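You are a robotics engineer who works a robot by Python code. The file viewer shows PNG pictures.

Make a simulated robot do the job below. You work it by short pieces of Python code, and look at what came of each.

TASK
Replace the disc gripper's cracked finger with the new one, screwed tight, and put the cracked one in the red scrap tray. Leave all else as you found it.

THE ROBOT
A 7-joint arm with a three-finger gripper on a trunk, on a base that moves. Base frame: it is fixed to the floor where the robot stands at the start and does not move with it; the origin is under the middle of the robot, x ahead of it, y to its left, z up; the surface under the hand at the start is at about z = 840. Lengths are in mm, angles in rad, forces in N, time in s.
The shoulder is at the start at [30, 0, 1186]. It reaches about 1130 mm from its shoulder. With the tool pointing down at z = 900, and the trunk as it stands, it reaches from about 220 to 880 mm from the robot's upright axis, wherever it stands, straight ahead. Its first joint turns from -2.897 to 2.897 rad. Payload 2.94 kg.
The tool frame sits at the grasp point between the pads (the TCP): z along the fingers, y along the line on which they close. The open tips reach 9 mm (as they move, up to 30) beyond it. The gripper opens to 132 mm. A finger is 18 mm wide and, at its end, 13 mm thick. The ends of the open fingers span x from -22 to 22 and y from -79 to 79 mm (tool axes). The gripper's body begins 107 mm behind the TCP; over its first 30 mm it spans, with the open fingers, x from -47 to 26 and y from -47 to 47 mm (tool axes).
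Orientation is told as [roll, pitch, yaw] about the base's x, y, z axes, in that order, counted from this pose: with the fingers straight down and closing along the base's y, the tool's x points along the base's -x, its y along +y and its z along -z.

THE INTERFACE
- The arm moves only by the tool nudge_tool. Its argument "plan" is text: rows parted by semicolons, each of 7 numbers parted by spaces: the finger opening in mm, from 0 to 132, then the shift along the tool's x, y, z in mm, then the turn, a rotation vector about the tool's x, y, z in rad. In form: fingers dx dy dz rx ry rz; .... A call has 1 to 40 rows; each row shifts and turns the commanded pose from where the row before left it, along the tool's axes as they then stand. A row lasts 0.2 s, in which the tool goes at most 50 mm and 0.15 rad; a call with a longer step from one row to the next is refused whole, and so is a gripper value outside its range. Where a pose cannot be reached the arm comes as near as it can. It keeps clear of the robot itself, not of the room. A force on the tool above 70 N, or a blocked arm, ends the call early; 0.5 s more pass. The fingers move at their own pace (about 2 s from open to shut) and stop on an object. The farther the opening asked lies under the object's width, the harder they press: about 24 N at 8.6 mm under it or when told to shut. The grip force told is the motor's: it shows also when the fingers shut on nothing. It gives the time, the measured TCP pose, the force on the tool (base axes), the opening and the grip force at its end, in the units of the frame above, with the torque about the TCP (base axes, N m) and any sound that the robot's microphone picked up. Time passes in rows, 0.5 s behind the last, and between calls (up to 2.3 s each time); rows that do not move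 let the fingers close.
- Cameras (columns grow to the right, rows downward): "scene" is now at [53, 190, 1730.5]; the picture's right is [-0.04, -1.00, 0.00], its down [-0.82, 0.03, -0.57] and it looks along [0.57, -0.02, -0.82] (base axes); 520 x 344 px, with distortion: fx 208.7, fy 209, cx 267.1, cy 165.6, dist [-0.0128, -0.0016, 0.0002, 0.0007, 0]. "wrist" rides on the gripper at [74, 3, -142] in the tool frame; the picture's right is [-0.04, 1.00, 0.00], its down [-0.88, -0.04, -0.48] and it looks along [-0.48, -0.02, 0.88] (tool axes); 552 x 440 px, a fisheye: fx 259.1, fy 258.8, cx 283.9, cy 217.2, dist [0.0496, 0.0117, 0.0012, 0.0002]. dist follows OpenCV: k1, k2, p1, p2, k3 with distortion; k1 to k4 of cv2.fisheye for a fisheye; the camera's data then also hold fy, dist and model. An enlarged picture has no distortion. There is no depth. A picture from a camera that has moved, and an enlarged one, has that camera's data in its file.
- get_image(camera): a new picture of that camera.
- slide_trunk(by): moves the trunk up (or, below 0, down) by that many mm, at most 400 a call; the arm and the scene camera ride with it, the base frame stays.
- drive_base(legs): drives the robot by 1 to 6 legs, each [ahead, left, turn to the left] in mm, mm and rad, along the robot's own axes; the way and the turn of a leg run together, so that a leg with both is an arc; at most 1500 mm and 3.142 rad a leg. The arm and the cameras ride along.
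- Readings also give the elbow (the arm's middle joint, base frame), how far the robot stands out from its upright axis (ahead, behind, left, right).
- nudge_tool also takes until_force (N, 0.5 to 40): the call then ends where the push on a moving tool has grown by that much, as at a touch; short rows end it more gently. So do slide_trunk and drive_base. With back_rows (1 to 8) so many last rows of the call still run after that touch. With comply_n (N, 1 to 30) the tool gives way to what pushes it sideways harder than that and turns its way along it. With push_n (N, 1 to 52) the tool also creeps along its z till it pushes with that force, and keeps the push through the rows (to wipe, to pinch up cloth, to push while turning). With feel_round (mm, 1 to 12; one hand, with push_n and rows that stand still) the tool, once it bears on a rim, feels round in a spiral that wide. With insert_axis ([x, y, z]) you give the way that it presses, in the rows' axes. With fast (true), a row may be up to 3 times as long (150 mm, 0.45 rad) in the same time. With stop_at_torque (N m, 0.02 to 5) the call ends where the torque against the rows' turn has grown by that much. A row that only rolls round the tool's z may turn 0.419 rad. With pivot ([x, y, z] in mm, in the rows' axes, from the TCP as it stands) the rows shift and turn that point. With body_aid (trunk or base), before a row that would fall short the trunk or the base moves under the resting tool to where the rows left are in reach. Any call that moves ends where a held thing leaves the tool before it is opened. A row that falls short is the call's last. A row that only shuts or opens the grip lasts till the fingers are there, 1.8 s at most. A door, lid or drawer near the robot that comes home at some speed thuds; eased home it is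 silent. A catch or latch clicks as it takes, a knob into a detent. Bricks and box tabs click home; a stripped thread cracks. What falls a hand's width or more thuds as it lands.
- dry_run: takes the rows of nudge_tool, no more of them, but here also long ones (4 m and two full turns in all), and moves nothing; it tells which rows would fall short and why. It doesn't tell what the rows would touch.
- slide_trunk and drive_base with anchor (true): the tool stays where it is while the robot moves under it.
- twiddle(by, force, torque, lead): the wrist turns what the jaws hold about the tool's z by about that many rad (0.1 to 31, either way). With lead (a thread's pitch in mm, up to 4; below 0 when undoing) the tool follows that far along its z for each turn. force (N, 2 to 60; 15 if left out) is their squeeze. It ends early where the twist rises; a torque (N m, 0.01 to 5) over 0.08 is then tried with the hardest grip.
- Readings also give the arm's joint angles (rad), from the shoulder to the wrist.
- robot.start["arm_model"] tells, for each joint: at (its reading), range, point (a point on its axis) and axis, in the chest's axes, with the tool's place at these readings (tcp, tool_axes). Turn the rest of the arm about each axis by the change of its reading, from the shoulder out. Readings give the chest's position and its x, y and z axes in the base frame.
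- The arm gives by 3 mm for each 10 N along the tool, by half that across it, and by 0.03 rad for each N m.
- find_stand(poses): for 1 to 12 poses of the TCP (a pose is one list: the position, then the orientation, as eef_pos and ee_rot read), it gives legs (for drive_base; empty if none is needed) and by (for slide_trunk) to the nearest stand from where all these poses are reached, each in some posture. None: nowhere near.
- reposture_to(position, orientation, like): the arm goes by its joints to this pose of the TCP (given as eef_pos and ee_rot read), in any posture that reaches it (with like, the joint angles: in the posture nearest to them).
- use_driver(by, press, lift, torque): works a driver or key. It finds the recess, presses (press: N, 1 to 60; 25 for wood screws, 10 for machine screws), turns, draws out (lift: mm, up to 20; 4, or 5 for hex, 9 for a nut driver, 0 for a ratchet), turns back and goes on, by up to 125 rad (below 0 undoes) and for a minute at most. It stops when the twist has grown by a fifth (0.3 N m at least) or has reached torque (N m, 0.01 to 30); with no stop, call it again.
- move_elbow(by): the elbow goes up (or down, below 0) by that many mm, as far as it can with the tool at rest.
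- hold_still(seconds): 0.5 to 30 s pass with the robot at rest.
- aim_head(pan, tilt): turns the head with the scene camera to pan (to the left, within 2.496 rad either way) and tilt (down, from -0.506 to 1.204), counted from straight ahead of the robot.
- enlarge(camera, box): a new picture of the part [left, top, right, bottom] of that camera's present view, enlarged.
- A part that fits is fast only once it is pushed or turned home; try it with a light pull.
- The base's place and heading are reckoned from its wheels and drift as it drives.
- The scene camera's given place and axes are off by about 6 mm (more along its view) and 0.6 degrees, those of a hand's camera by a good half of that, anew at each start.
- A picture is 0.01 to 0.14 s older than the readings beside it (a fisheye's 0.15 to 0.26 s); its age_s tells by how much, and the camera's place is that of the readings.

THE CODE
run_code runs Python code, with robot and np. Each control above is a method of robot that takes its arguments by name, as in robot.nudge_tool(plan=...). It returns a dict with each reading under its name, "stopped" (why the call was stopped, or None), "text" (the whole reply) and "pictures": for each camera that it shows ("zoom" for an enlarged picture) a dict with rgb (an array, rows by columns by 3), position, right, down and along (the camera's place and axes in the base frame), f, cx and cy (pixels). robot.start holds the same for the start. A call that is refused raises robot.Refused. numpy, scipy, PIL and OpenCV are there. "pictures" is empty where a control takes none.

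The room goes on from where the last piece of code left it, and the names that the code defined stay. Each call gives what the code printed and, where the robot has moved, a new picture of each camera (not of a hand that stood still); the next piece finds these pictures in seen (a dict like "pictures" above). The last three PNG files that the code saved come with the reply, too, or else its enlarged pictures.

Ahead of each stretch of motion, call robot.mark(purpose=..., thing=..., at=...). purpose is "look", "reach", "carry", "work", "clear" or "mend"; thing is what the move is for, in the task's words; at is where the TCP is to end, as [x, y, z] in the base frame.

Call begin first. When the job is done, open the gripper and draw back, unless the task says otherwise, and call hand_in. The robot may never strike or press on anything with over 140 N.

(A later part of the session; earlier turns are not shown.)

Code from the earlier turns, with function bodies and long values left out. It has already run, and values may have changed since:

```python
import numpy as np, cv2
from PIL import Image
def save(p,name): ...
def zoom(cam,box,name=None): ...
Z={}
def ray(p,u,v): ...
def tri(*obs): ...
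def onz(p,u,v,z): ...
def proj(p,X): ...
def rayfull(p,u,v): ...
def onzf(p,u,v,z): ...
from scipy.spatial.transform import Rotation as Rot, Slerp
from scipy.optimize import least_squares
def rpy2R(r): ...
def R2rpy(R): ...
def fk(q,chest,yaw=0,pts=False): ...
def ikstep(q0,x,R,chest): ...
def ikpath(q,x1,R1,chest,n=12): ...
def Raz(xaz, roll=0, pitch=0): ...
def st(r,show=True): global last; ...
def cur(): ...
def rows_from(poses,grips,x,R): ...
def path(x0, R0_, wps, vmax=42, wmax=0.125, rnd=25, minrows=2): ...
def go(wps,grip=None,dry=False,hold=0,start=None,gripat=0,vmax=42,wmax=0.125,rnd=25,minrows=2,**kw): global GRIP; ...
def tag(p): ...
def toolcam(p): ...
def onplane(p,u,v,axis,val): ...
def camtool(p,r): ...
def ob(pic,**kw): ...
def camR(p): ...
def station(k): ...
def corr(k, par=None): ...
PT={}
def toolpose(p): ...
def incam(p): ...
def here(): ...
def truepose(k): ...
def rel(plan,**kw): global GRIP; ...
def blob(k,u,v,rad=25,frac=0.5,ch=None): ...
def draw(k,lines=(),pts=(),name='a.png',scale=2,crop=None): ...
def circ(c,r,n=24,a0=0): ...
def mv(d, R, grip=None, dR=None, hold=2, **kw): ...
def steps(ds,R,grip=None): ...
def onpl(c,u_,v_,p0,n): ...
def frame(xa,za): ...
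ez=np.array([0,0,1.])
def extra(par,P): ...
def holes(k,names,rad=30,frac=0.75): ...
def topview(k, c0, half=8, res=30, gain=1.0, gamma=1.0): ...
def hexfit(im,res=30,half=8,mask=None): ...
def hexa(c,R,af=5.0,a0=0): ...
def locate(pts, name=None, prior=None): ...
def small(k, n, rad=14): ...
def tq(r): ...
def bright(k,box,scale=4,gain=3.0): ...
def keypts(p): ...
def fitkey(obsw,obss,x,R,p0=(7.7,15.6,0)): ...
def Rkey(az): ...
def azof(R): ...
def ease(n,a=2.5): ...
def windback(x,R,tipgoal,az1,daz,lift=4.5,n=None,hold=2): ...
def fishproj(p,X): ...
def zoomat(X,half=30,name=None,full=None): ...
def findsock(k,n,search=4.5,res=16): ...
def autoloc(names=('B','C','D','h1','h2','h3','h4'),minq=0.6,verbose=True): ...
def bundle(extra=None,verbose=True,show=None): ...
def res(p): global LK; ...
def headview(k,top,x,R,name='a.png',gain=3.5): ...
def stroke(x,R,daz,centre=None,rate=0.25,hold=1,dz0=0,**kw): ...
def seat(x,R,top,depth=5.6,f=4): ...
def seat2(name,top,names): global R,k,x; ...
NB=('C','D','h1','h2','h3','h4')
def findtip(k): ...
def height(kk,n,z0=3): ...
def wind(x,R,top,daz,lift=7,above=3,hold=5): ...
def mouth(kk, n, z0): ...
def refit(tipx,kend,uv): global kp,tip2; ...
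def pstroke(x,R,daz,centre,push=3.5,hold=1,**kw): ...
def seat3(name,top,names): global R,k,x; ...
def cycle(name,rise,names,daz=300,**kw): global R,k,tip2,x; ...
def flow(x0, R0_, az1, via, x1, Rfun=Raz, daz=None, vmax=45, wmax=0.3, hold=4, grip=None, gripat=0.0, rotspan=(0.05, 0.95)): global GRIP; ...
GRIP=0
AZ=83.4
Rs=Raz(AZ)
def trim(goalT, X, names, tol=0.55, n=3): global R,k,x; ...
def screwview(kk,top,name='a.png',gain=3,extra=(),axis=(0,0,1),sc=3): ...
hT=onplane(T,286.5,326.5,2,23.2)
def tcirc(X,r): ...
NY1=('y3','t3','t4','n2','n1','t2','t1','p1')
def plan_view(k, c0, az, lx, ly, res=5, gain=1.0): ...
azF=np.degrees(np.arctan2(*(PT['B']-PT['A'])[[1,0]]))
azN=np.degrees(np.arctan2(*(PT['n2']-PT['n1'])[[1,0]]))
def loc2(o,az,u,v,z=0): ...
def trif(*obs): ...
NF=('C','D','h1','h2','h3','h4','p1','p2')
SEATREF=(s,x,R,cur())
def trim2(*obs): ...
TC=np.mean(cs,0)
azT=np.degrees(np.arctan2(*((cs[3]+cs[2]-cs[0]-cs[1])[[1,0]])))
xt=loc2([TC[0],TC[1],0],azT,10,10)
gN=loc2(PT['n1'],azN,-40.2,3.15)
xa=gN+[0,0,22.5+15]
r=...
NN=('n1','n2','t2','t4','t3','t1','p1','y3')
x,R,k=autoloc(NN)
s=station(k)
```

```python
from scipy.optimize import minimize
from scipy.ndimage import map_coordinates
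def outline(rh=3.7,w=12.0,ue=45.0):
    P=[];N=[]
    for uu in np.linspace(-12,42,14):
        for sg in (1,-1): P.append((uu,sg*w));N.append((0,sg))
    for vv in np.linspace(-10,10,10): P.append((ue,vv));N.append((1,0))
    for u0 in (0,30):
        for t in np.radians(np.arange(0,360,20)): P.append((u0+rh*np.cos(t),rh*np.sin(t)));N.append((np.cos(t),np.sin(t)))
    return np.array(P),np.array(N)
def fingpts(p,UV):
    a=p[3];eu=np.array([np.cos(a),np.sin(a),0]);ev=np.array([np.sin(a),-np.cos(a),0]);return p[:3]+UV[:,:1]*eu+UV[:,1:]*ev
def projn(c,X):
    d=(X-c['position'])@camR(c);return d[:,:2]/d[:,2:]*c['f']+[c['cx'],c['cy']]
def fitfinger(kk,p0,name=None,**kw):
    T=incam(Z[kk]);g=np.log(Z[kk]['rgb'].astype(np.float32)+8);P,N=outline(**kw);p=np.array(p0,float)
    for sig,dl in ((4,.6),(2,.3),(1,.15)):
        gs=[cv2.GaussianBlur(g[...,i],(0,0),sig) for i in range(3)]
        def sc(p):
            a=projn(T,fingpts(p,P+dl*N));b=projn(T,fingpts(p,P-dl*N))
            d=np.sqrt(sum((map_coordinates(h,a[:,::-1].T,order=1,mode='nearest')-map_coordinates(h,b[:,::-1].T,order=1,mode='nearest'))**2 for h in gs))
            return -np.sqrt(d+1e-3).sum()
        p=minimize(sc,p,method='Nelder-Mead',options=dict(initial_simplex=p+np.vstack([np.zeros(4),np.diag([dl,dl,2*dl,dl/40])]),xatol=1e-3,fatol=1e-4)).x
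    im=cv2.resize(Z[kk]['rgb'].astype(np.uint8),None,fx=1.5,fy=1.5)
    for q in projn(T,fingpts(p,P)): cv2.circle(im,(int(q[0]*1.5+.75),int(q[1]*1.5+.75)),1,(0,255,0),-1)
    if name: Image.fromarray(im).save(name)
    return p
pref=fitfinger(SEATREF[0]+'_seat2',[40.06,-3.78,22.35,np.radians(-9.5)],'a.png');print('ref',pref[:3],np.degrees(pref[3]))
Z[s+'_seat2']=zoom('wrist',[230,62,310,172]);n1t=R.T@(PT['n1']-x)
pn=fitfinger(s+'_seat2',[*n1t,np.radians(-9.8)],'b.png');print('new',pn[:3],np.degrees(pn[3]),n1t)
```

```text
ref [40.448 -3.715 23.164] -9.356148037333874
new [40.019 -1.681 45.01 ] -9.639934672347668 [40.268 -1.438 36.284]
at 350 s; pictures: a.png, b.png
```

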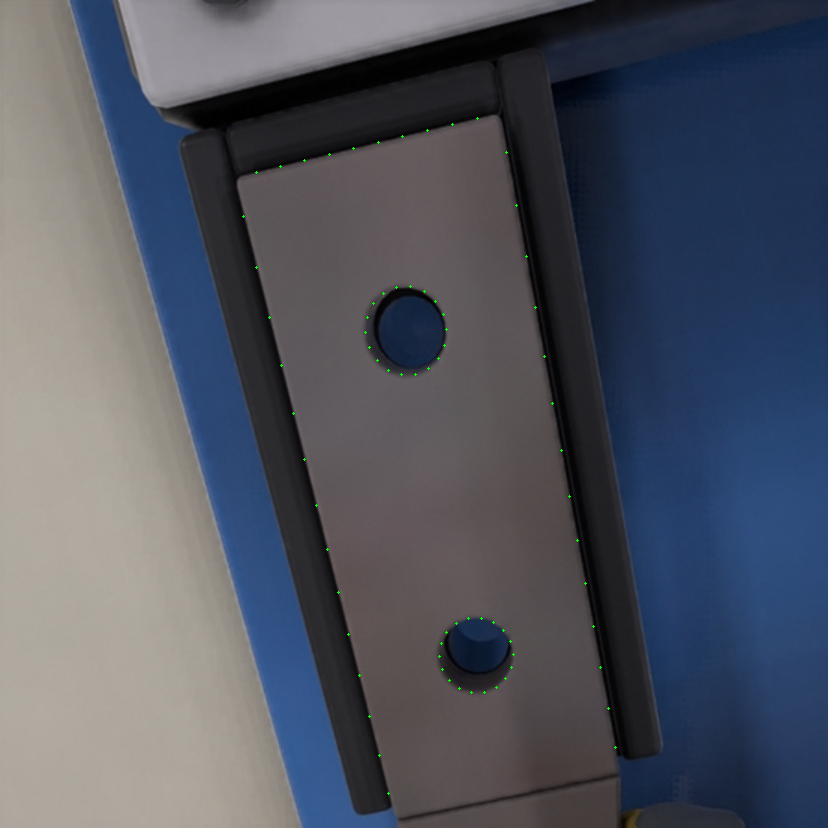

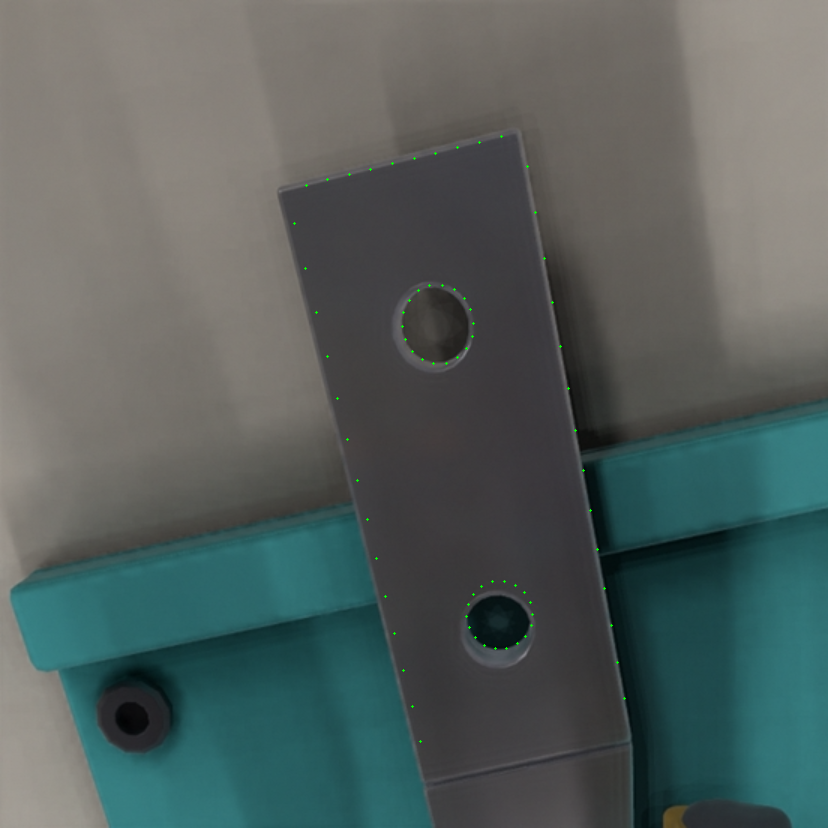

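```python
r=rel('31 0 0.7 4 0 0 0;31 0 0.7 4 0 0 0;31 0 0.4 3 0 0 0;31 0 0 2.3 0 0 0;31 0 0 0 0 0 0;31 0 0 0 0 0 0;31 0 0 0 0 0 0;31 0 0 0 0 0 0',until_force=4)
x,R,k=autoloc(NN,verbose=False);print(R.T@(gN-x),azof(R));s=station(k)
Z[s+'_seat2']=zoom('wrist',[230,62,310,172],'a.png')
```

```text
t 351.9 stopped None pos [577.2, -149.9, 881.1] rot [-0.003, 0.005, -1.845] F [0.7, 0.1, 0.3] M [0.03, -0.02, 0.0] w 30.9 gf 0.1 q [0.637, 0.272, 0.714, 1.635, 0.01, 0.52, 1.199]
[-0.773  0.368 21.43 ] 74.4413275235444
at 352 s; pictures: scene, wrist, a.png
```

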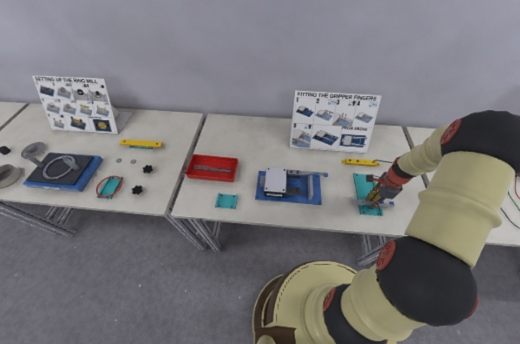

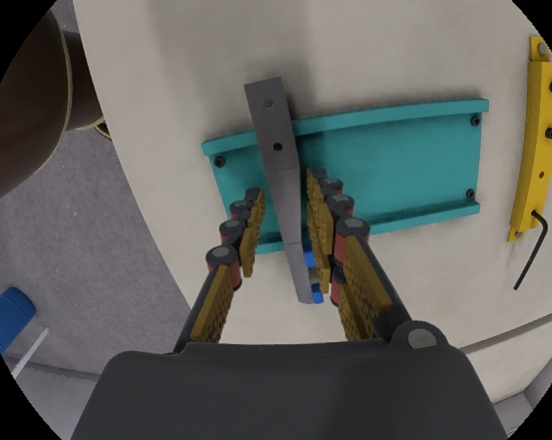

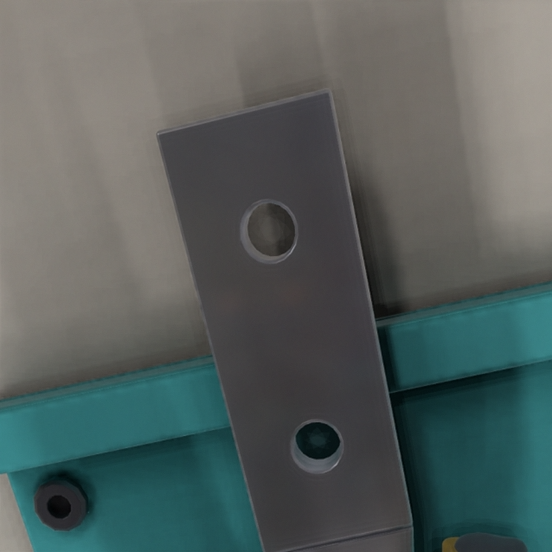

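```python
def pnpf(kk,pts,p0=(40,-3.7,22,-0.165)):
    T=incam(Z[kk]);UV=np.array([a for a,_ in pts],float);uv=np.array([b for _,b in pts],float)
    o=least_squares(lambda p:(projn(T,fingpts(p,UV))-uv).ravel(),p0,x_scale=[1,1,1,.02]);print(o.x[:3],np.degrees(o.x[3]).round(2),'res',np.abs(o.fun).max().round(1));return o.x
pr=pnpf(SEATREF[0]+'_seat2',[((30,0),(270.7,220)),((0,0),(318,436.7)),((45,12),(157.5,117.5)),((45,-12),(333.5,74.5))])
pn=pnpf(s+'_seat2',[((30,0),(269,231.5)),((0,0),(317.5,446)),((45,12),(156.5,131.5)),((45,-12),(331.5,88.5))])
```

```text
[40.49  -3.605 23.16 ] -9.3 res 0.7
[38.987 -3.812 23.724] -9.53 res 0.9
at 352 s; pictures: none, as the robot has not moved
```

```python
r=rel('31 0 0 -0.3 0 0 0;12 0 0 0 0 0 0;12 0 0 0 0 0 0;12 0 0 0 0 0 0')
Z['w96_seat2']=zoom('wrist',[230,62,310,172],'b.png')
x,R=here();Rf=SEATREF[2];xs=SEATREF[1]+[0,0,16]+Rf@np.array([-1.0,0,0])
robot.mark(purpose='carry',thing="new finger",at=list(SEATREF[1]))
x,R,k=autoloc(NN,verbose=False)
azs=azF-9.45
r=flow(x,R,azs,[x+[0,0,22],x+[2,12,70],np.array([605,50,975]),xs+[0,-8,16]],xs,vmax=36,hold=6)
x,R,k=autoloc(NF);s=station(k);print(x-SEATREF[1],azof(R))
Z[s+'_seat2']=zoom('wrist',[230,62,310,172],'a.png');Z['s97_f']=zoom('scene',[275,168,335,208],'c.png')
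```

```text
t 353.4 stopped None pos [576.5, -149.3, 881.8] rot [-0.003, 0.005, -1.845] F [0.3, -0.4, -0.7] M [-0.03, -0.04, 0.01] w 21.8 gf 21.9 q [0.637, 0.274, 0.716, 1.634, 0.012, 0.518, 1.197]
t 358.2 stopped None pos [619.6, 145.6, 944.8] rot [-0.001, 0.001, -1.853] F [-0.1, 0.7, -2.1] M [0.01, 0.01, 0.03] w 21.8 gf 22.1 q [0.017, 0.061, 0.7, 1.817, 0.0, 0.562, 1.836]
[('C', 0.89, -0.8, -1.0), ('D', 0.87, -0.7, -0.9), ('h1', 0.92, -0.7, -1.1), ('h3', 1.0, -0.7, -1.0), ('p1', 0.78, -1.8, -1.4)]
loc w97 [ 0.445  0.647 -0.39 ] [ 1.848 -2.208  0.176] res mm [0.1  0.11 0.26 0.05 0.68]
[-1.192 -1.348 14.297] 73.89536919233252
at 358 s; pictures: scene, wrist, b.png, a.png, c.png
```

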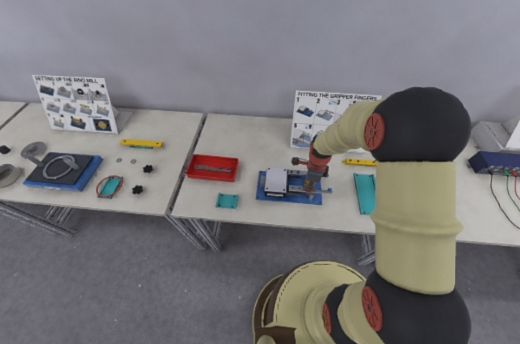

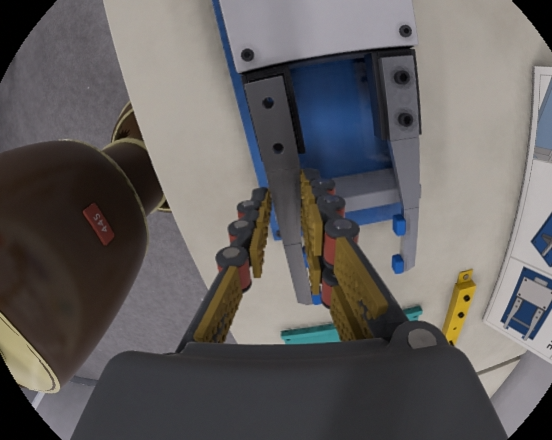

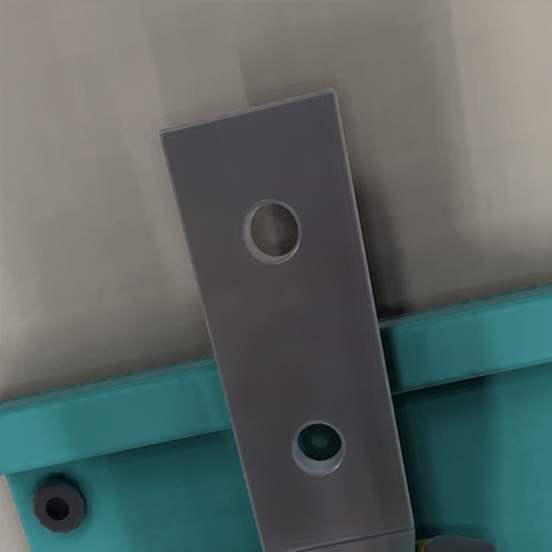

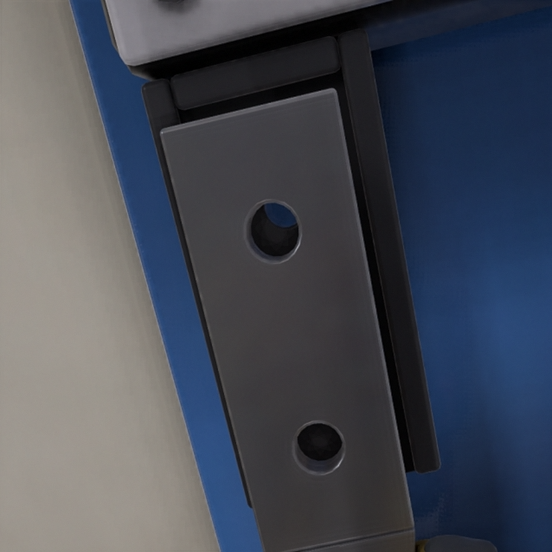

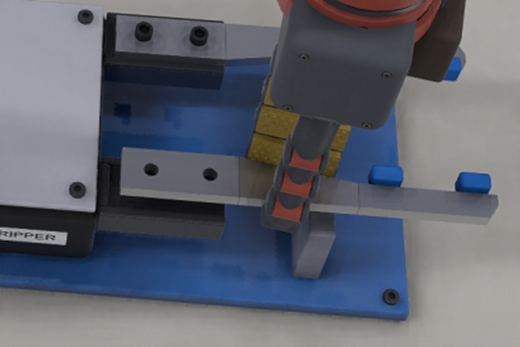

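```python
pn=pnpf(s+'_seat2',[((30,0),(273.5,231.5)),((0,0),(319,448)),((45,12),(160.5,130.5)),((45,-12),(335.5,88.5))])
hA=pn[:3]-[0.4,0.1,0.8];hB=fingpts(pn,np.array([[30.,0]]))[0]-[0.4,0.1,0.8]
xr,Rr=SEATREF[1:3]
eu=np.array([np.cos(np.radians(azF)),np.sin(np.radians(azF)),0]);ev=np.array([-eu[1],eu[0],0]);E=np.array([eu,ev,ez])
print('ref',E@(xr+Rr@(pr[:3]-[.4,.1,.8])-PT['A']+[0,0,6]),E@(xr+Rr@(fingpts(pr,np.array([[30.,0]]))[0]-[.4,.1,.8])-PT['B']+[0,0,6]))
def foff(): return E@(x+R@hA-PT['A']+[0,0,6]),E@(x+R@hB-PT['B']+[0,0,6])
print('now (along, outward, up)',foff())
Image.fromarray(np.hstack([bright(SEATREF[0]+'_seat2',(100,20,460,552),1.6,3.5),bright(s+'_seat2',(100,20,460,552),1.6,3.5)])).save('a.png')
```

```text
[38.932 -3.496 22.928] -9.12 res 0.9
ref [ 0.018 -0.081 -0.029] [ 0.053 -0.165  0.065]
now (along, outward, up) (array([-3.018,  1.103, 14.487]), array([-2.984,  0.883, 14.578]))
at 358 s; pictures: a.png
```

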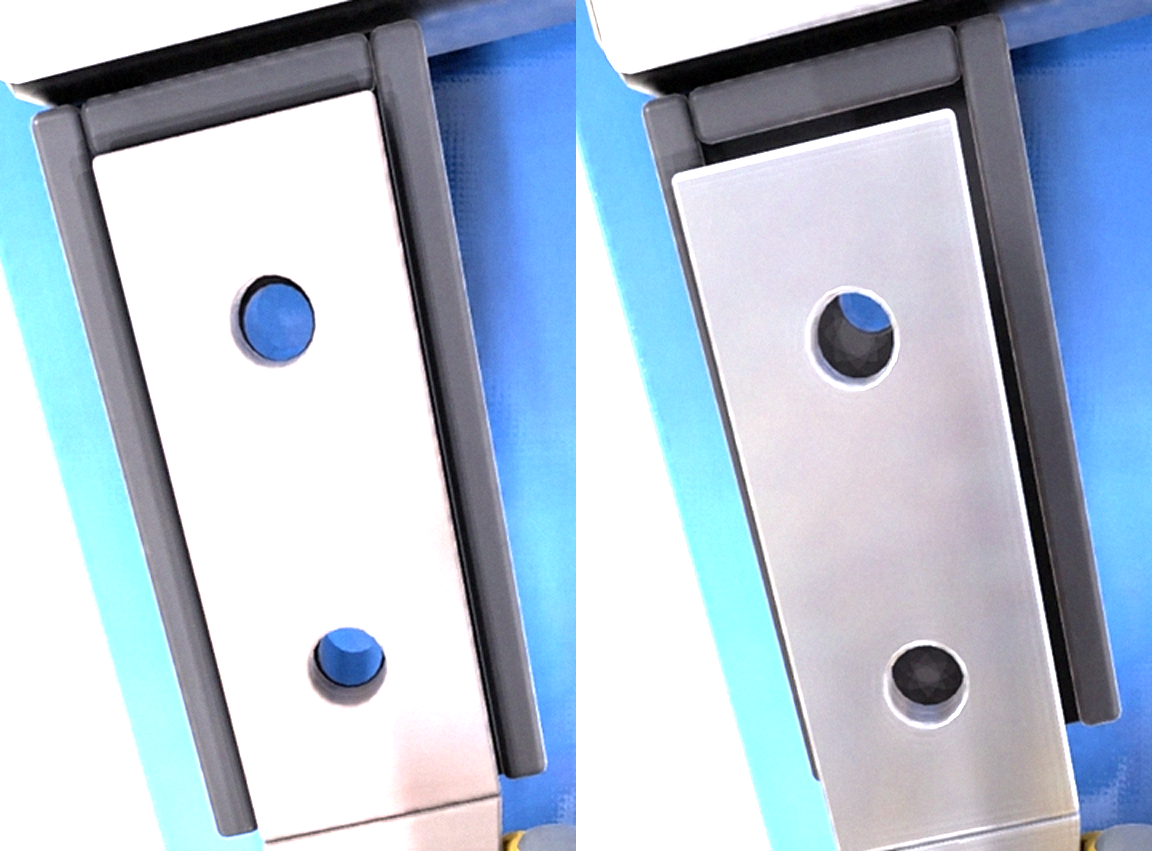

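```python
def fmove(duv,dyaw=0,n=4,hold=4,f=4):
    c0=x+R@(hA+hB)/2;d=E.T@np.array(duv,float);P=[]
    for s_ in ease(n,2):
        Rz=Rot.from_euler('z',dyaw*s_,degrees=True).as_matrix();P.append((c0+d*s_+Rz@(x-c0),Rz@R))
    P+=[P[-1]]*hold
    return st(robot.nudge_tool(plan=rows_from(P,[GRIP]*len(P),x,R),until_force=f))
r=fmove([1.0,-0.8,-6.5],0.25)
x,R,k=autoloc(NF,verbose=False);s=station(k);print(foff())
Z[s+'_seat2']=zoom('wrist',[230,62,310,172]);Image.fromarray(bright(s+'_seat2',(100,20,460,552),1.6,3.5)).save('a.png')
```

```text
t 359.9 stopped None pos [621.6, 147.9, 938.8] rot [-0.001, -0.001, -1.853] F [-0.4, 0.1, -2.0] M [0.03, 0.0, 0.02] w 21.8 gf 21.8 q [0.012, 0.075, 0.705, 1.806, -0.002, 0.553, 1.843]
(array([-2.617, -1.745,  8.493]), array([-2.582, -1.993,  8.536]))
at 360 s; pictures: scene, wrist, a.png
```

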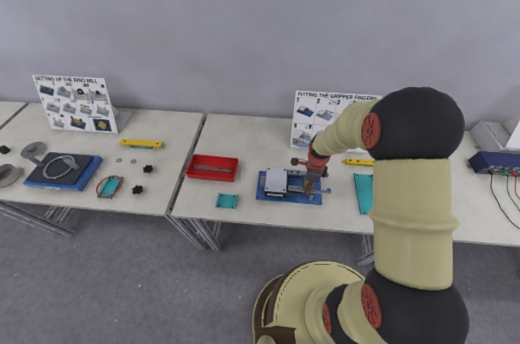

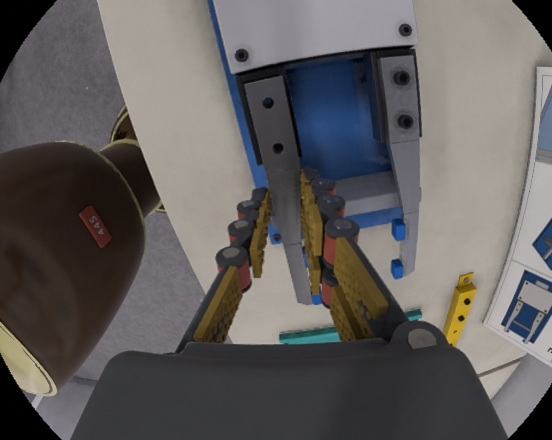

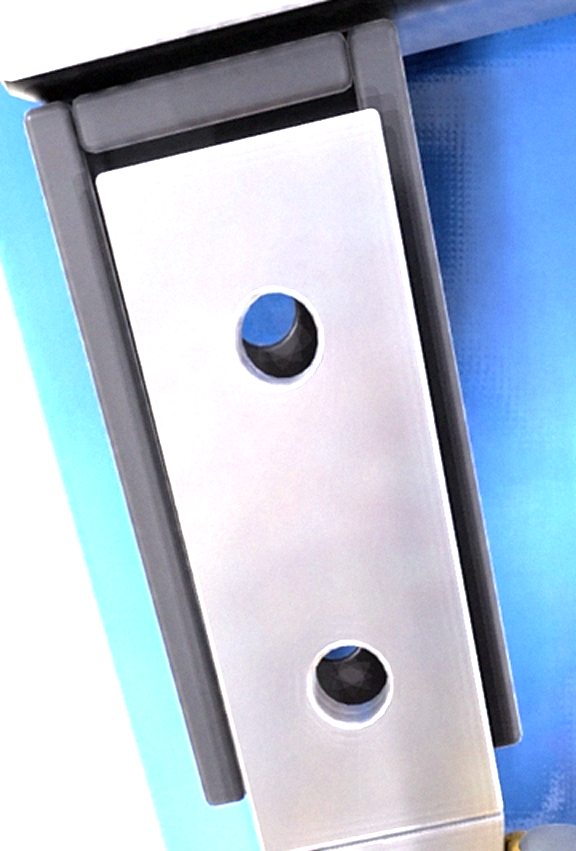

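```python
r=fmove([0.6,1.2,-0.8],0.25,n=4,hold=4)
x,R,k=autoloc(NF,verbose=False);s=station(k);print(foff())
Z[s+'_seat2']=zoom('wrist',[230,62,310,172]);Image.fromarray(bright(s+'_seat2',(100,20,460,552),1.6,3.5)).save('a.png')
```

```text
t 361.7 stopped None pos [621.4, 148.5, 939.0] rot [-0.004, -0.004, -1.844] F [-0.6, 0.1, -1.3] M [0.0, 0.03, -0.04] w 21.8 gf 22.4 q [0.01, 0.075, 0.705, 1.808, -0.003, 0.553, 1.836]
(array([-1.961, -0.435,  8.112]), array([-1.926, -0.423,  8.152]))
at 362 s; pictures: scene, wrist, a.png
```

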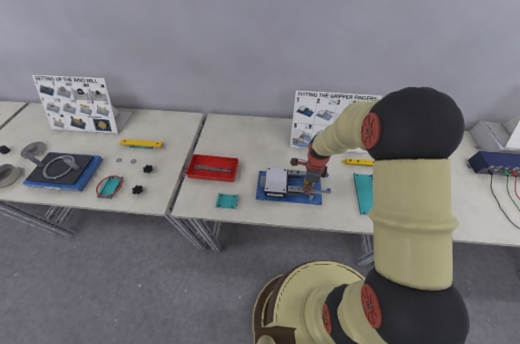

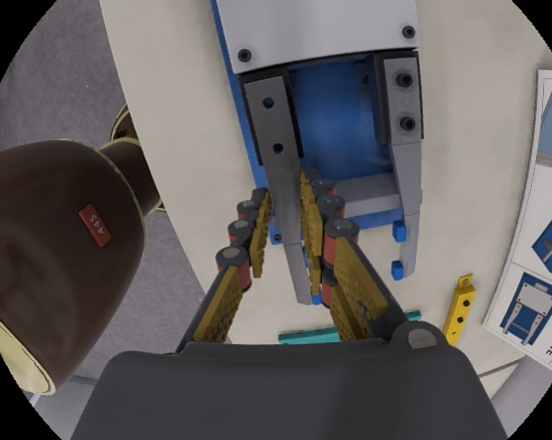

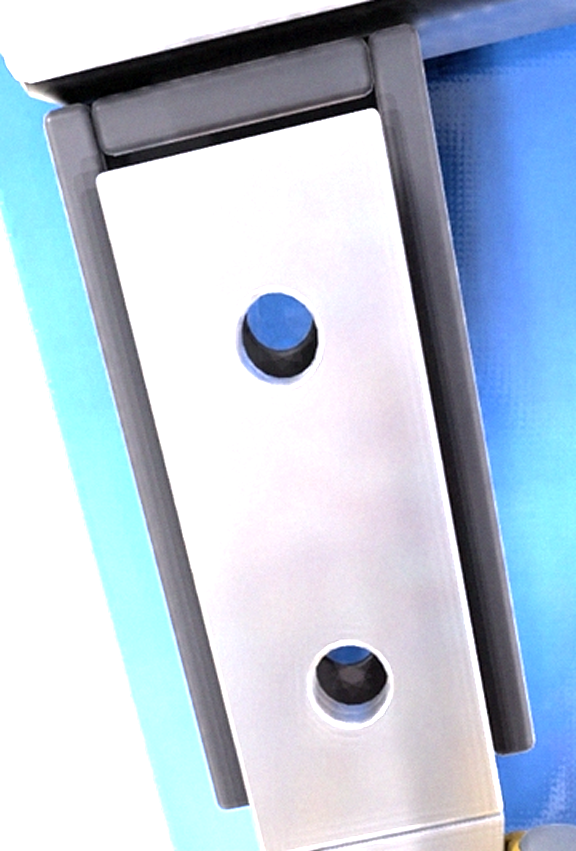

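```python
r=rel(steps([E.T@np.array(d) for d in [[0.2,0.3,-0.6],[0.2,0.3,-0.9]]+[[0,0,-1.1]]*8],R),until_force=3)
x,R,k=autoloc(NF,verbose=False);s=station(k);print(foff())
Z[s+'_seat2']=zoom('wrist',[230,62,310,172]);Image.fromarray(bright(s+'_seat2',(100,20,460,552),1.6,3.5)).save('a.png');Z['s101_f']=zoom('scene',[275,168,335,208],'c.png')
```

```text
t 364.4 stopped stopped in row 10: the force on the tool changed by as much as was asked; the commanded pose now lies on the row's line, as far along as the tool got pos [620.5, 149.5, 928.8] rot [-0.004, -0.004, -1.844] F [0.2, 0.3, -0.8] M [0.04, 0.0, 0.0] w 21.8 gf 22.5 q [0.01, 0.087, 0.716, 1.805, -0.002, 0.534, 1.836]
(array([-1.938,  0.624, -1.185]), array([-1.902,  0.639, -1.134]))
at 364 s; pictures: scene, wrist, a.png, c.png
```

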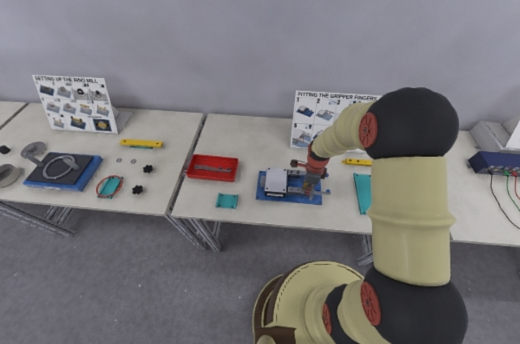

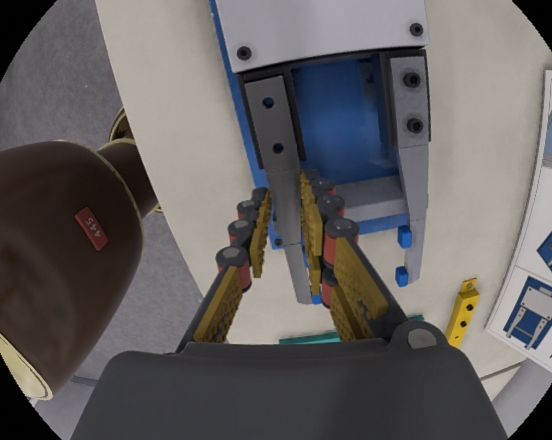

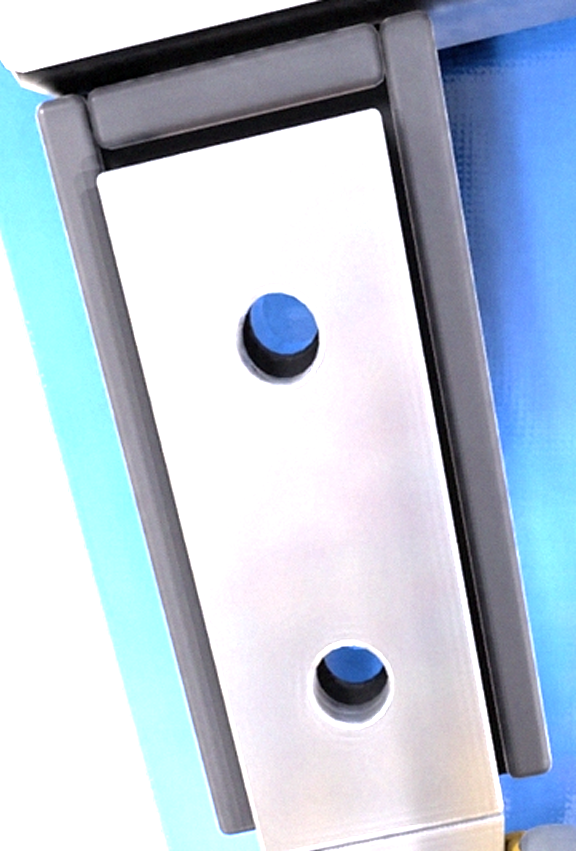

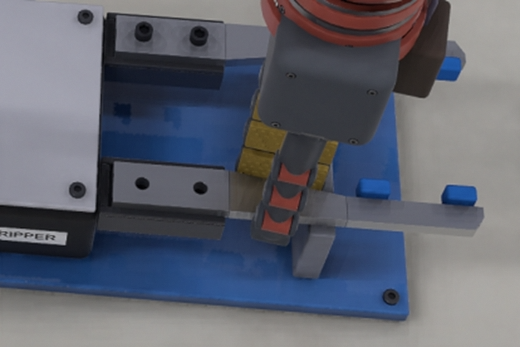

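```python
r=fmove([1.75,-0.4,0],0,n=5,hold=4,f=4)
x,R,k=autoloc(NF,verbose=False);s=station(k);print(foff())
Z[s+'_seat2']=zoom('wrist',[230,62,310,172]);Image.fromarray(np.hstack([bright(SEATREF[0]+'_seat2',(100,20,460,552),1.6,3.0),bright(s+'_seat2',(100,20,460,552),1.6,3.0)])).save('a.png')
```

```text
t 366.4 stopped None pos [621.7, 150.3, 929.4] rot [-0.004, -0.004, -1.844] F [0.1, -1.0, -0.8] M [-0.03, 0.0, -0.02] w 21.8 gf 21.7 q [0.005, 0.089, 0.714, 1.803, -0.003, 0.538, 1.841]
(array([-0.085, -0.325, -0.338]), array([-0.05 , -0.306, -0.312]))
at 366 s; pictures: scene, wrist, a.png
```

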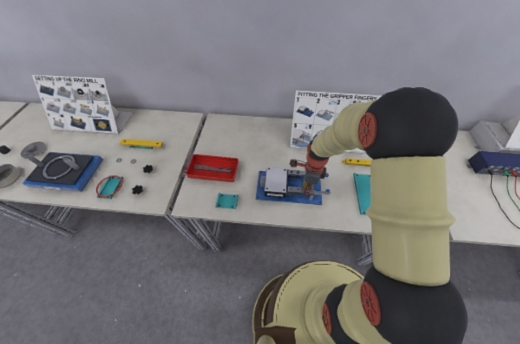

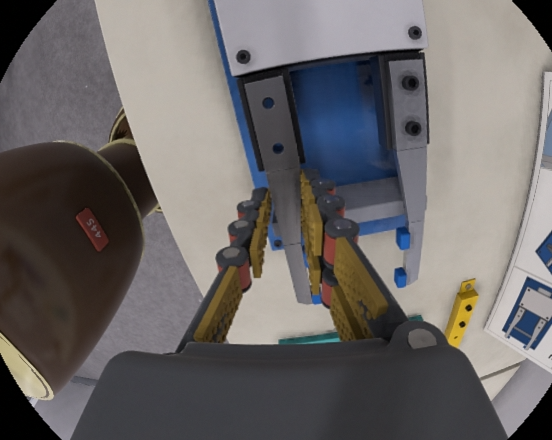

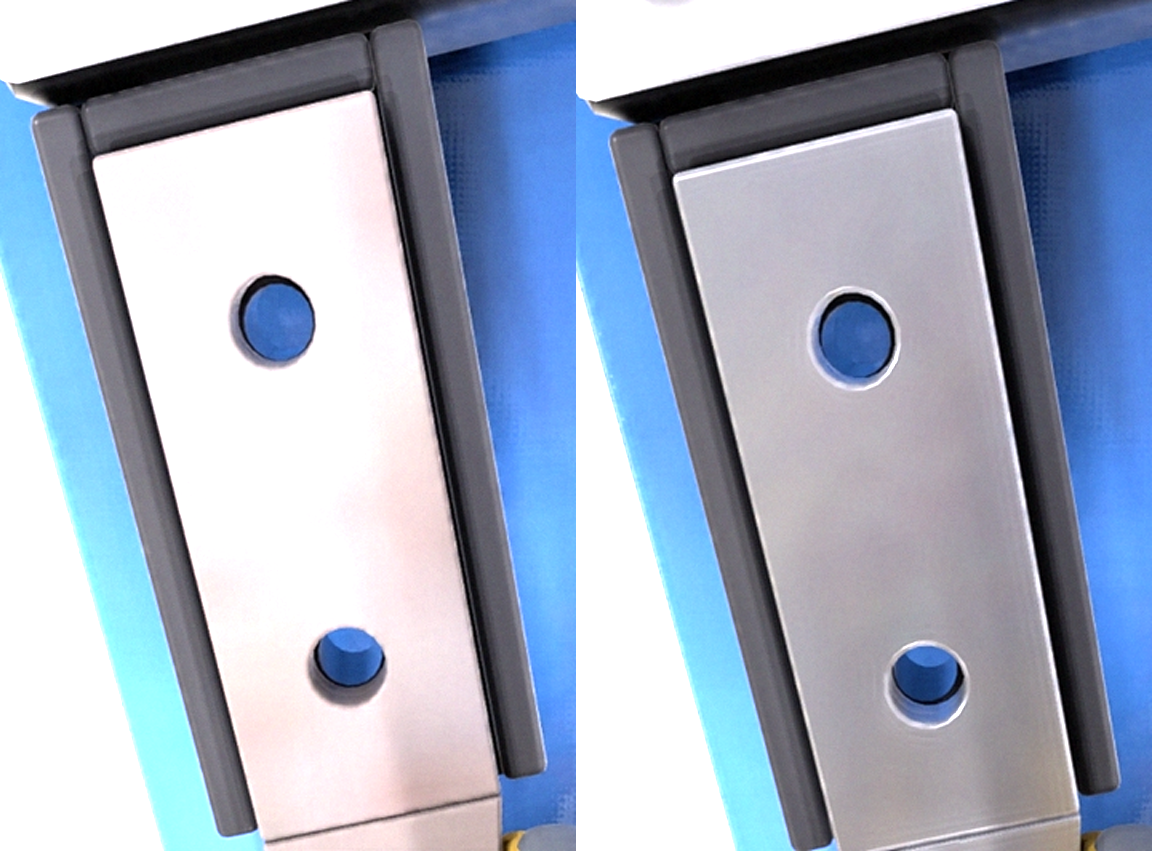

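```python
robot.mark(purpose='clear',thing="new finger",at=list(x+[0,0,30]))
r=rel('21.8 0 0 0.4 0 0 0;30 0 0 0 0 0 0;30 0 0 0 0 0 0;30 0 0 0 0 0 0') if False else rel('12 0 0 0.4 0 0 0;30 0 0 0 0 0 0;30 0 0 0 0 0 0;30 0 0 0 0 0 0')
x,R,k=autoloc(NF,verbose=False);s=station(k)
Z[s+'_seat2']=zoom('wrist',[230,62,310,172],'b.png');Image.fromarray(np.hstack([bright(SEATREF[0]+'_seat2',(100,20,460,552),1.6,3.0),bright(s+'_seat2',(100,20,460,552),1.6,3.0)])).save('a.png')
```

```text
t 367.7 stopped None pos [621.2, 152.2, 929.3] rot [-0.004, -0.006, -1.844] F [0.7, 0.6, 1.0] M [0.02, 0.01, 0.02] w 30.2 gf 0.0 q [0.003, 0.091, 0.714, 1.801, -0.007, 0.538, 1.847]
at 368 s; pictures: scene, wrist, b.png, a.png
```

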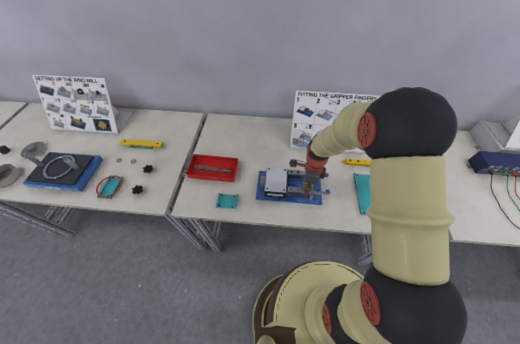

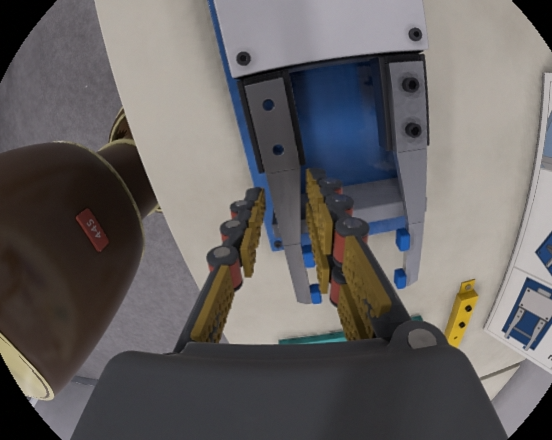

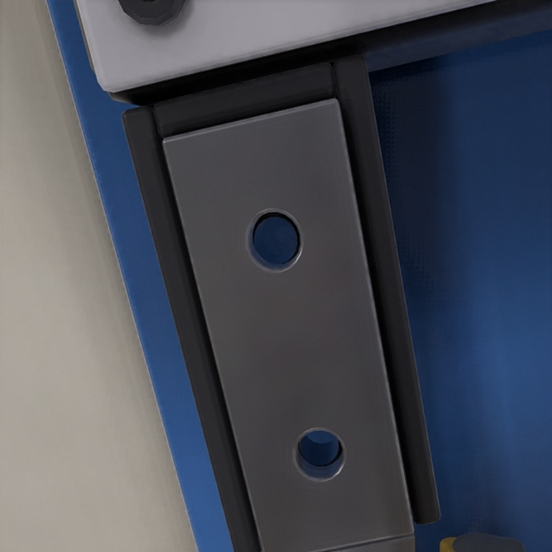

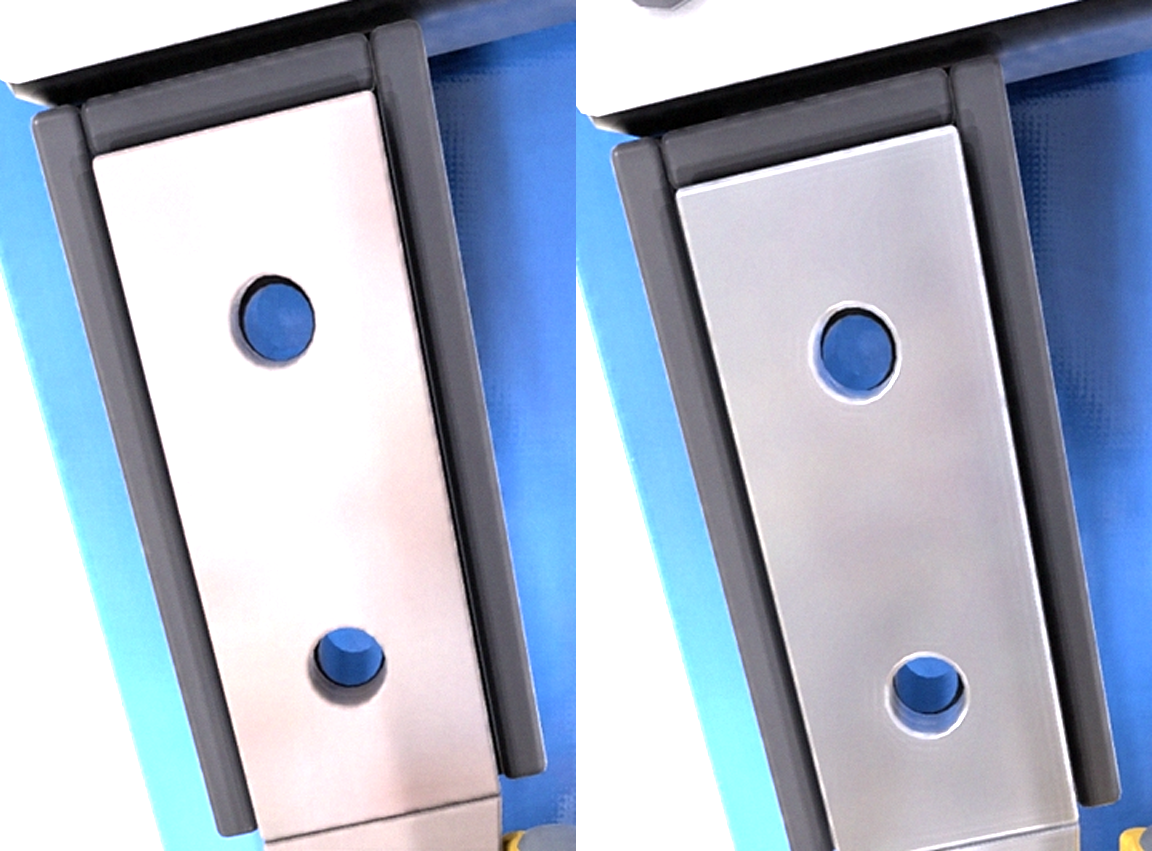

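```python
scrT=np.array([0,1.6,24.0])
y1top=PT['y1']+[0,0,6];xa=y1top+[0,0,9]-Rs@scrT
robot.mark(purpose='reach',thing="screw in the rack",at=list(y1top-Rs@scrT))
r=flow(x,R,AZ,[x+[0,0,18],x+[15,-30,42],np.array([770,-60,955]),xa+[-2,4,20]],xa,vmax=42,grip=17,gripat=0.35,hold=6)
x,R,k=autoloc(NY1);s=station(k);print(R.T@(y1top-x)-scrT,azof(R))
def headpos(top,name='a.png'):
    s=station(k);PT['Atmp']=np.array(top);Z[s+'_Atmp']=zoomat(top,name=name,half=30);uv,q,X=findsock(s+'_Atmp','Atmp',search=2.5);del PT['Atmp'];print('head',X-top,round(q,2));return X
H=headpos(y1top);print(R.T@(H-x)-scrT)
```

```text
t 372.3 stopped None pos [818.3, -113.0, 895.0] rot [0.002, -0.002, -1.688] F [0.2, 0.0, -0.1] M [0.01, 0.02, 0.01] w 16.8 gf 0.0 q [0.387, 0.689, 0.475, 1.129, 0.0, 0.841, 1.299]
[('y3', 0.92, 1.5, 2.1), ('t3', 0.98, 1.8, 1.9), ('t4', 0.97, 2.5, 1.7), ('n2', 0.12, -4.5, -4.5), ('n1', 0.0, -4.5, -4.2), ('t2', 0.98, 3.3, 2.1), ('t1', 0.99, 3.2, 2.2)]
loc w103 [-1.668 -1.14   1.045] [0.207 0.299 1.52 ] res mm [0.1  0.19 0.4  0.14 0.1 ]
[1.095 1.671 8.507] 83.52079215587364
head [0.531 0.406 0.   ] 0.8
[1.558 2.153 8.51 ]
at 372 s; pictures: scene, wrist, a.png
```

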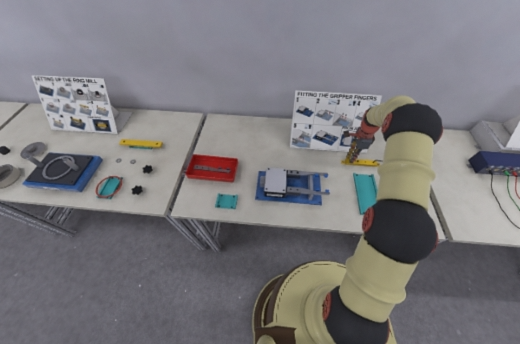

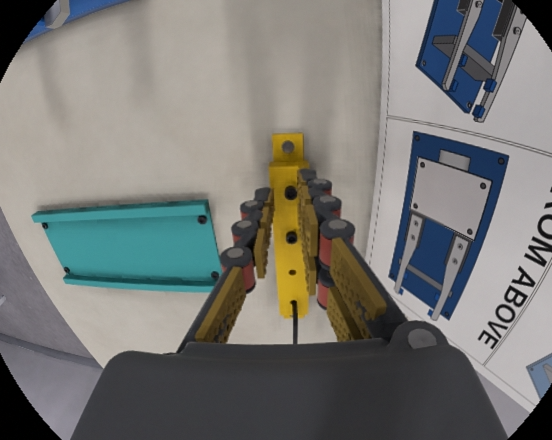

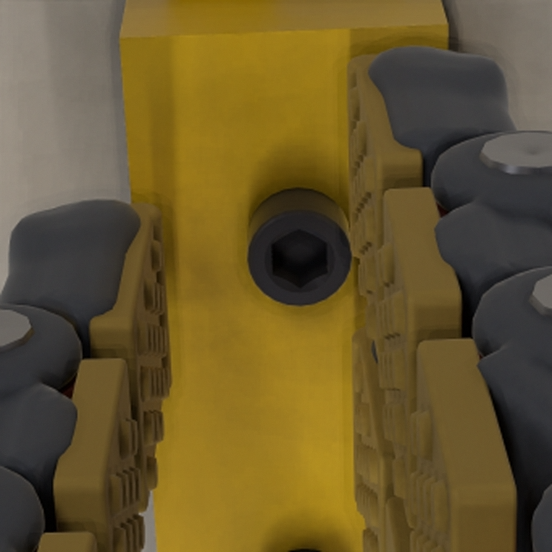

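```python
NY1=('y3','t3','t4','t2','t1')
def approach(H,names,gain=(0.6,0.65,1.0),g=17,f=2.5):
    global x,R,k
    e=(R.T@(H-x)-scrT)*gain
    r=rel(';'.join('%.1f %.2f %.2f %.2f 0 0 0'%(g,*(e*w)) for w in ([.4,.4,.25],[.4,.4,.25],[.2,.2,.25],[0,0,.15],[0,0,.1],[0,0,0],[0,0,0],[0,0,0])),until_force=f)
    x,R,k=autoloc(names,verbose=False);H=headpos(H);e=R.T@(H-x)-scrT;print('left',e);return H,e
H,e=approach(H,NY1)
```

```text
t 374.1 stopped None pos [821.2, -114.5, 886.0] rot [0.002, -0.002, -1.688] F [-0.2, -0.4, 0.1] M [0.0, -0.02, 0.0] w 16.8 gf 0.1 q [0.387, 0.707, 0.473, 1.117, 0.0, 0.836, 1.3]
head [ 0.094 -0.219  0.   ] 0.8
left [-0.547 -0.757  1.436]
at 374 s; pictures: scene, wrist, a.png
```

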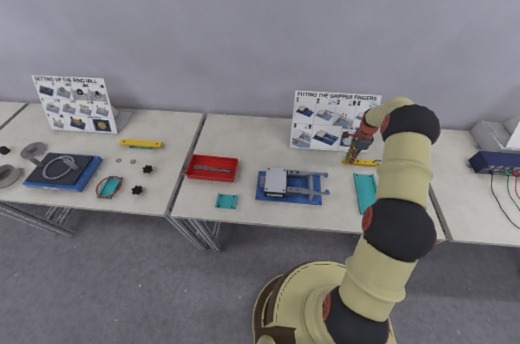

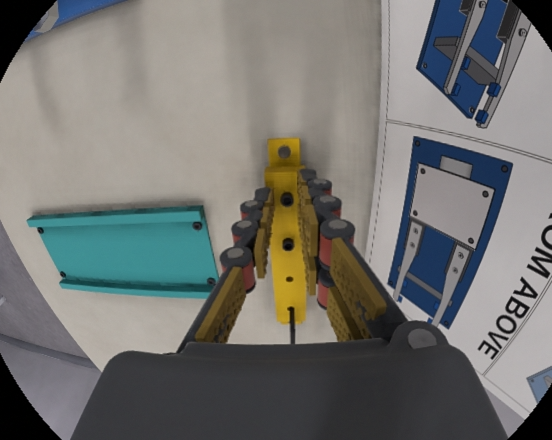

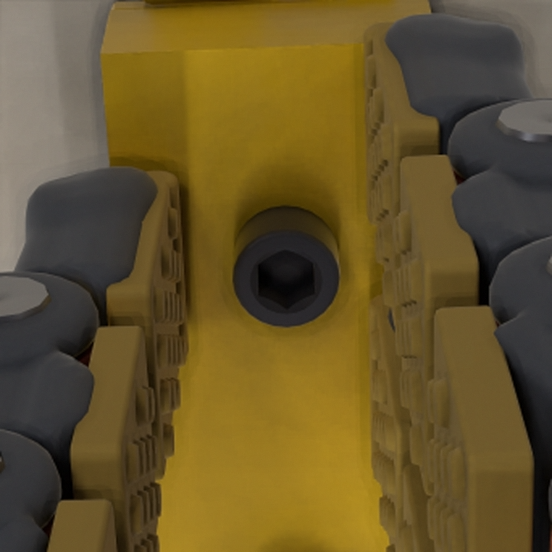

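```python
r=rel('17 -0.1 -0.15 0.5 0 0 0;17 -0.1 -0.15 0.5 0 0 0;4 0 0 0 0 0 0;4 0 0 0 0 0 0;4 0 0 0 0 0 0')
x,R,k=autoloc(NY1,verbose=False);print(R.T@(H-x)-scrT);hz=(R.T@(H-x))[2]
F=R.T@np.array(last['contact_force']);print(F)
if 5<last['grip_width']<8:
    robot.mark(purpose='carry',thing="screw for the new finger",at=list(PT['B']+[0,0,4]-Rs@scrT))
    r=rel('4 %.2f %.2f -0.7 0 0 0;4 0 0 -2 0 0 0;4 0 0 -3 0 0 0;4 0 0 -4 0 0 0;4 0 0 -5 0 0 0;4 0 0 -5 0 0 0;4 0 0 -4 0 0 0'%tuple(np.clip(F[:2]*0.15,-.6,.6)),until_force=5)
    kk='w200_A';Z[kk]=zoom('wrist',[257,160,317,220]);screwview(kk,hT,axis=(-.03,-.048,1),gain=2.2)
```

```text
t 375.6 stopped None pos [821.7, -114.2, 885.9] rot [0.0, 0.0, -1.688] F [-0.1, 0.5, -0.2] M [0.01, 0.0, 0.0] w 6.0 gf 4.1 q [0.387, 0.71, 0.473, 1.115, 0.002, 0.838, 1.299]
[ 0.339 -0.894  0.459]
[ 0.485 -0.157  0.2  ]
t 377.4 stopped None pos [820.2, -113.8, 911.5] rot [0.002, 0.0, -1.688] F [-0.3, 0.8, 0.2] M [0.0, 0.01, 0.03] w 5.5 gf 3.9 q [0.387, 0.677, 0.463, 1.127, 0.002, 0.867, 1.299]
at 377 s; pictures: scene, wrist, a.png
```

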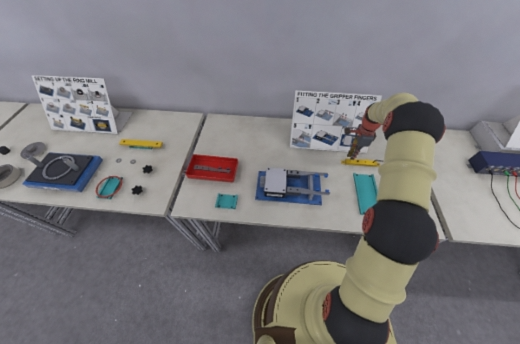

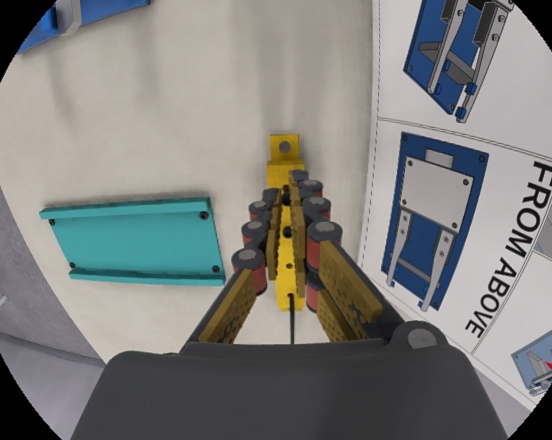

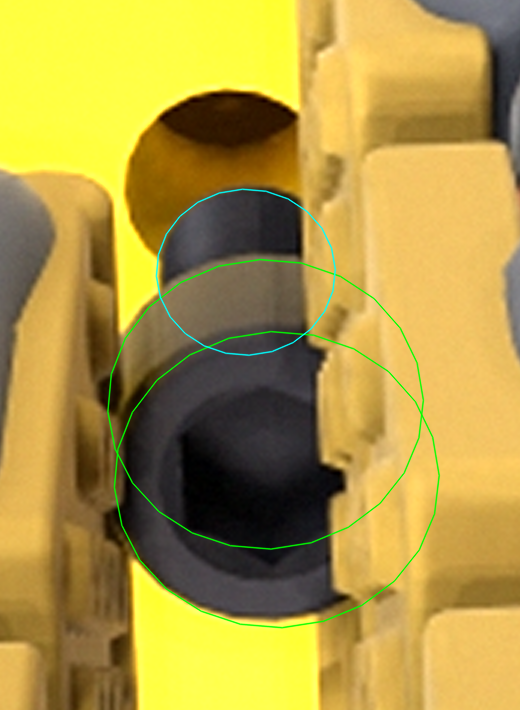

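```python
stip=np.array([-0.3,0.95,42.1])
HB=PT['B']-[0,0,6];xg=HB+[-1,0,6]-Rs@stip
x,R=here()
r=flow(x,R,AZ,[x+[-8,20,35],np.array([700,70,990]),xg+[3,-10,20]],xg,vmax=42,hold=8)
x,R,k=autoloc(NB);print(x+R@stip-HB,azof(R))
kk=station(k)+'_A';Z[kk]=zoom('wrist',[257,160,317,220])
screwview(kk,hT,gain=2.5,extra=[tcirc(HB,3.7)],axis=(-.03,-.045,1))
```

```text
t 382.5 stopped None pos [629.0, 220.1, 955.6] rot [0.0, -0.002, -1.688] F [-0.2, -0.4, -0.4] M [0.01, -0.03, 0.0] w 5.5 gf 4.7 q [-0.141, 0.073, 0.684, 1.785, -0.002, 0.595, 1.829]
[('C', 0.92, 0.0, 0.2), ('D', 0.91, 0.1, 0.1), ('h1', 0.91, 0.1, 0.2), ('h2', 0.92, 0.1, -0.0), ('h3', 0.99, 0.2, 0.2), ('h4', 1.0, 0.1, 0.2)]
loc w106 [ 0.062 -0.072  0.106] [-0.263  0.833 -0.362] res mm [0.08 0.08 0.08 0.17 0.09 0.08]
[-1.293  1.226  5.416] 83.38553424908238
at 383 s; pictures: scene, wrist, a.png
```

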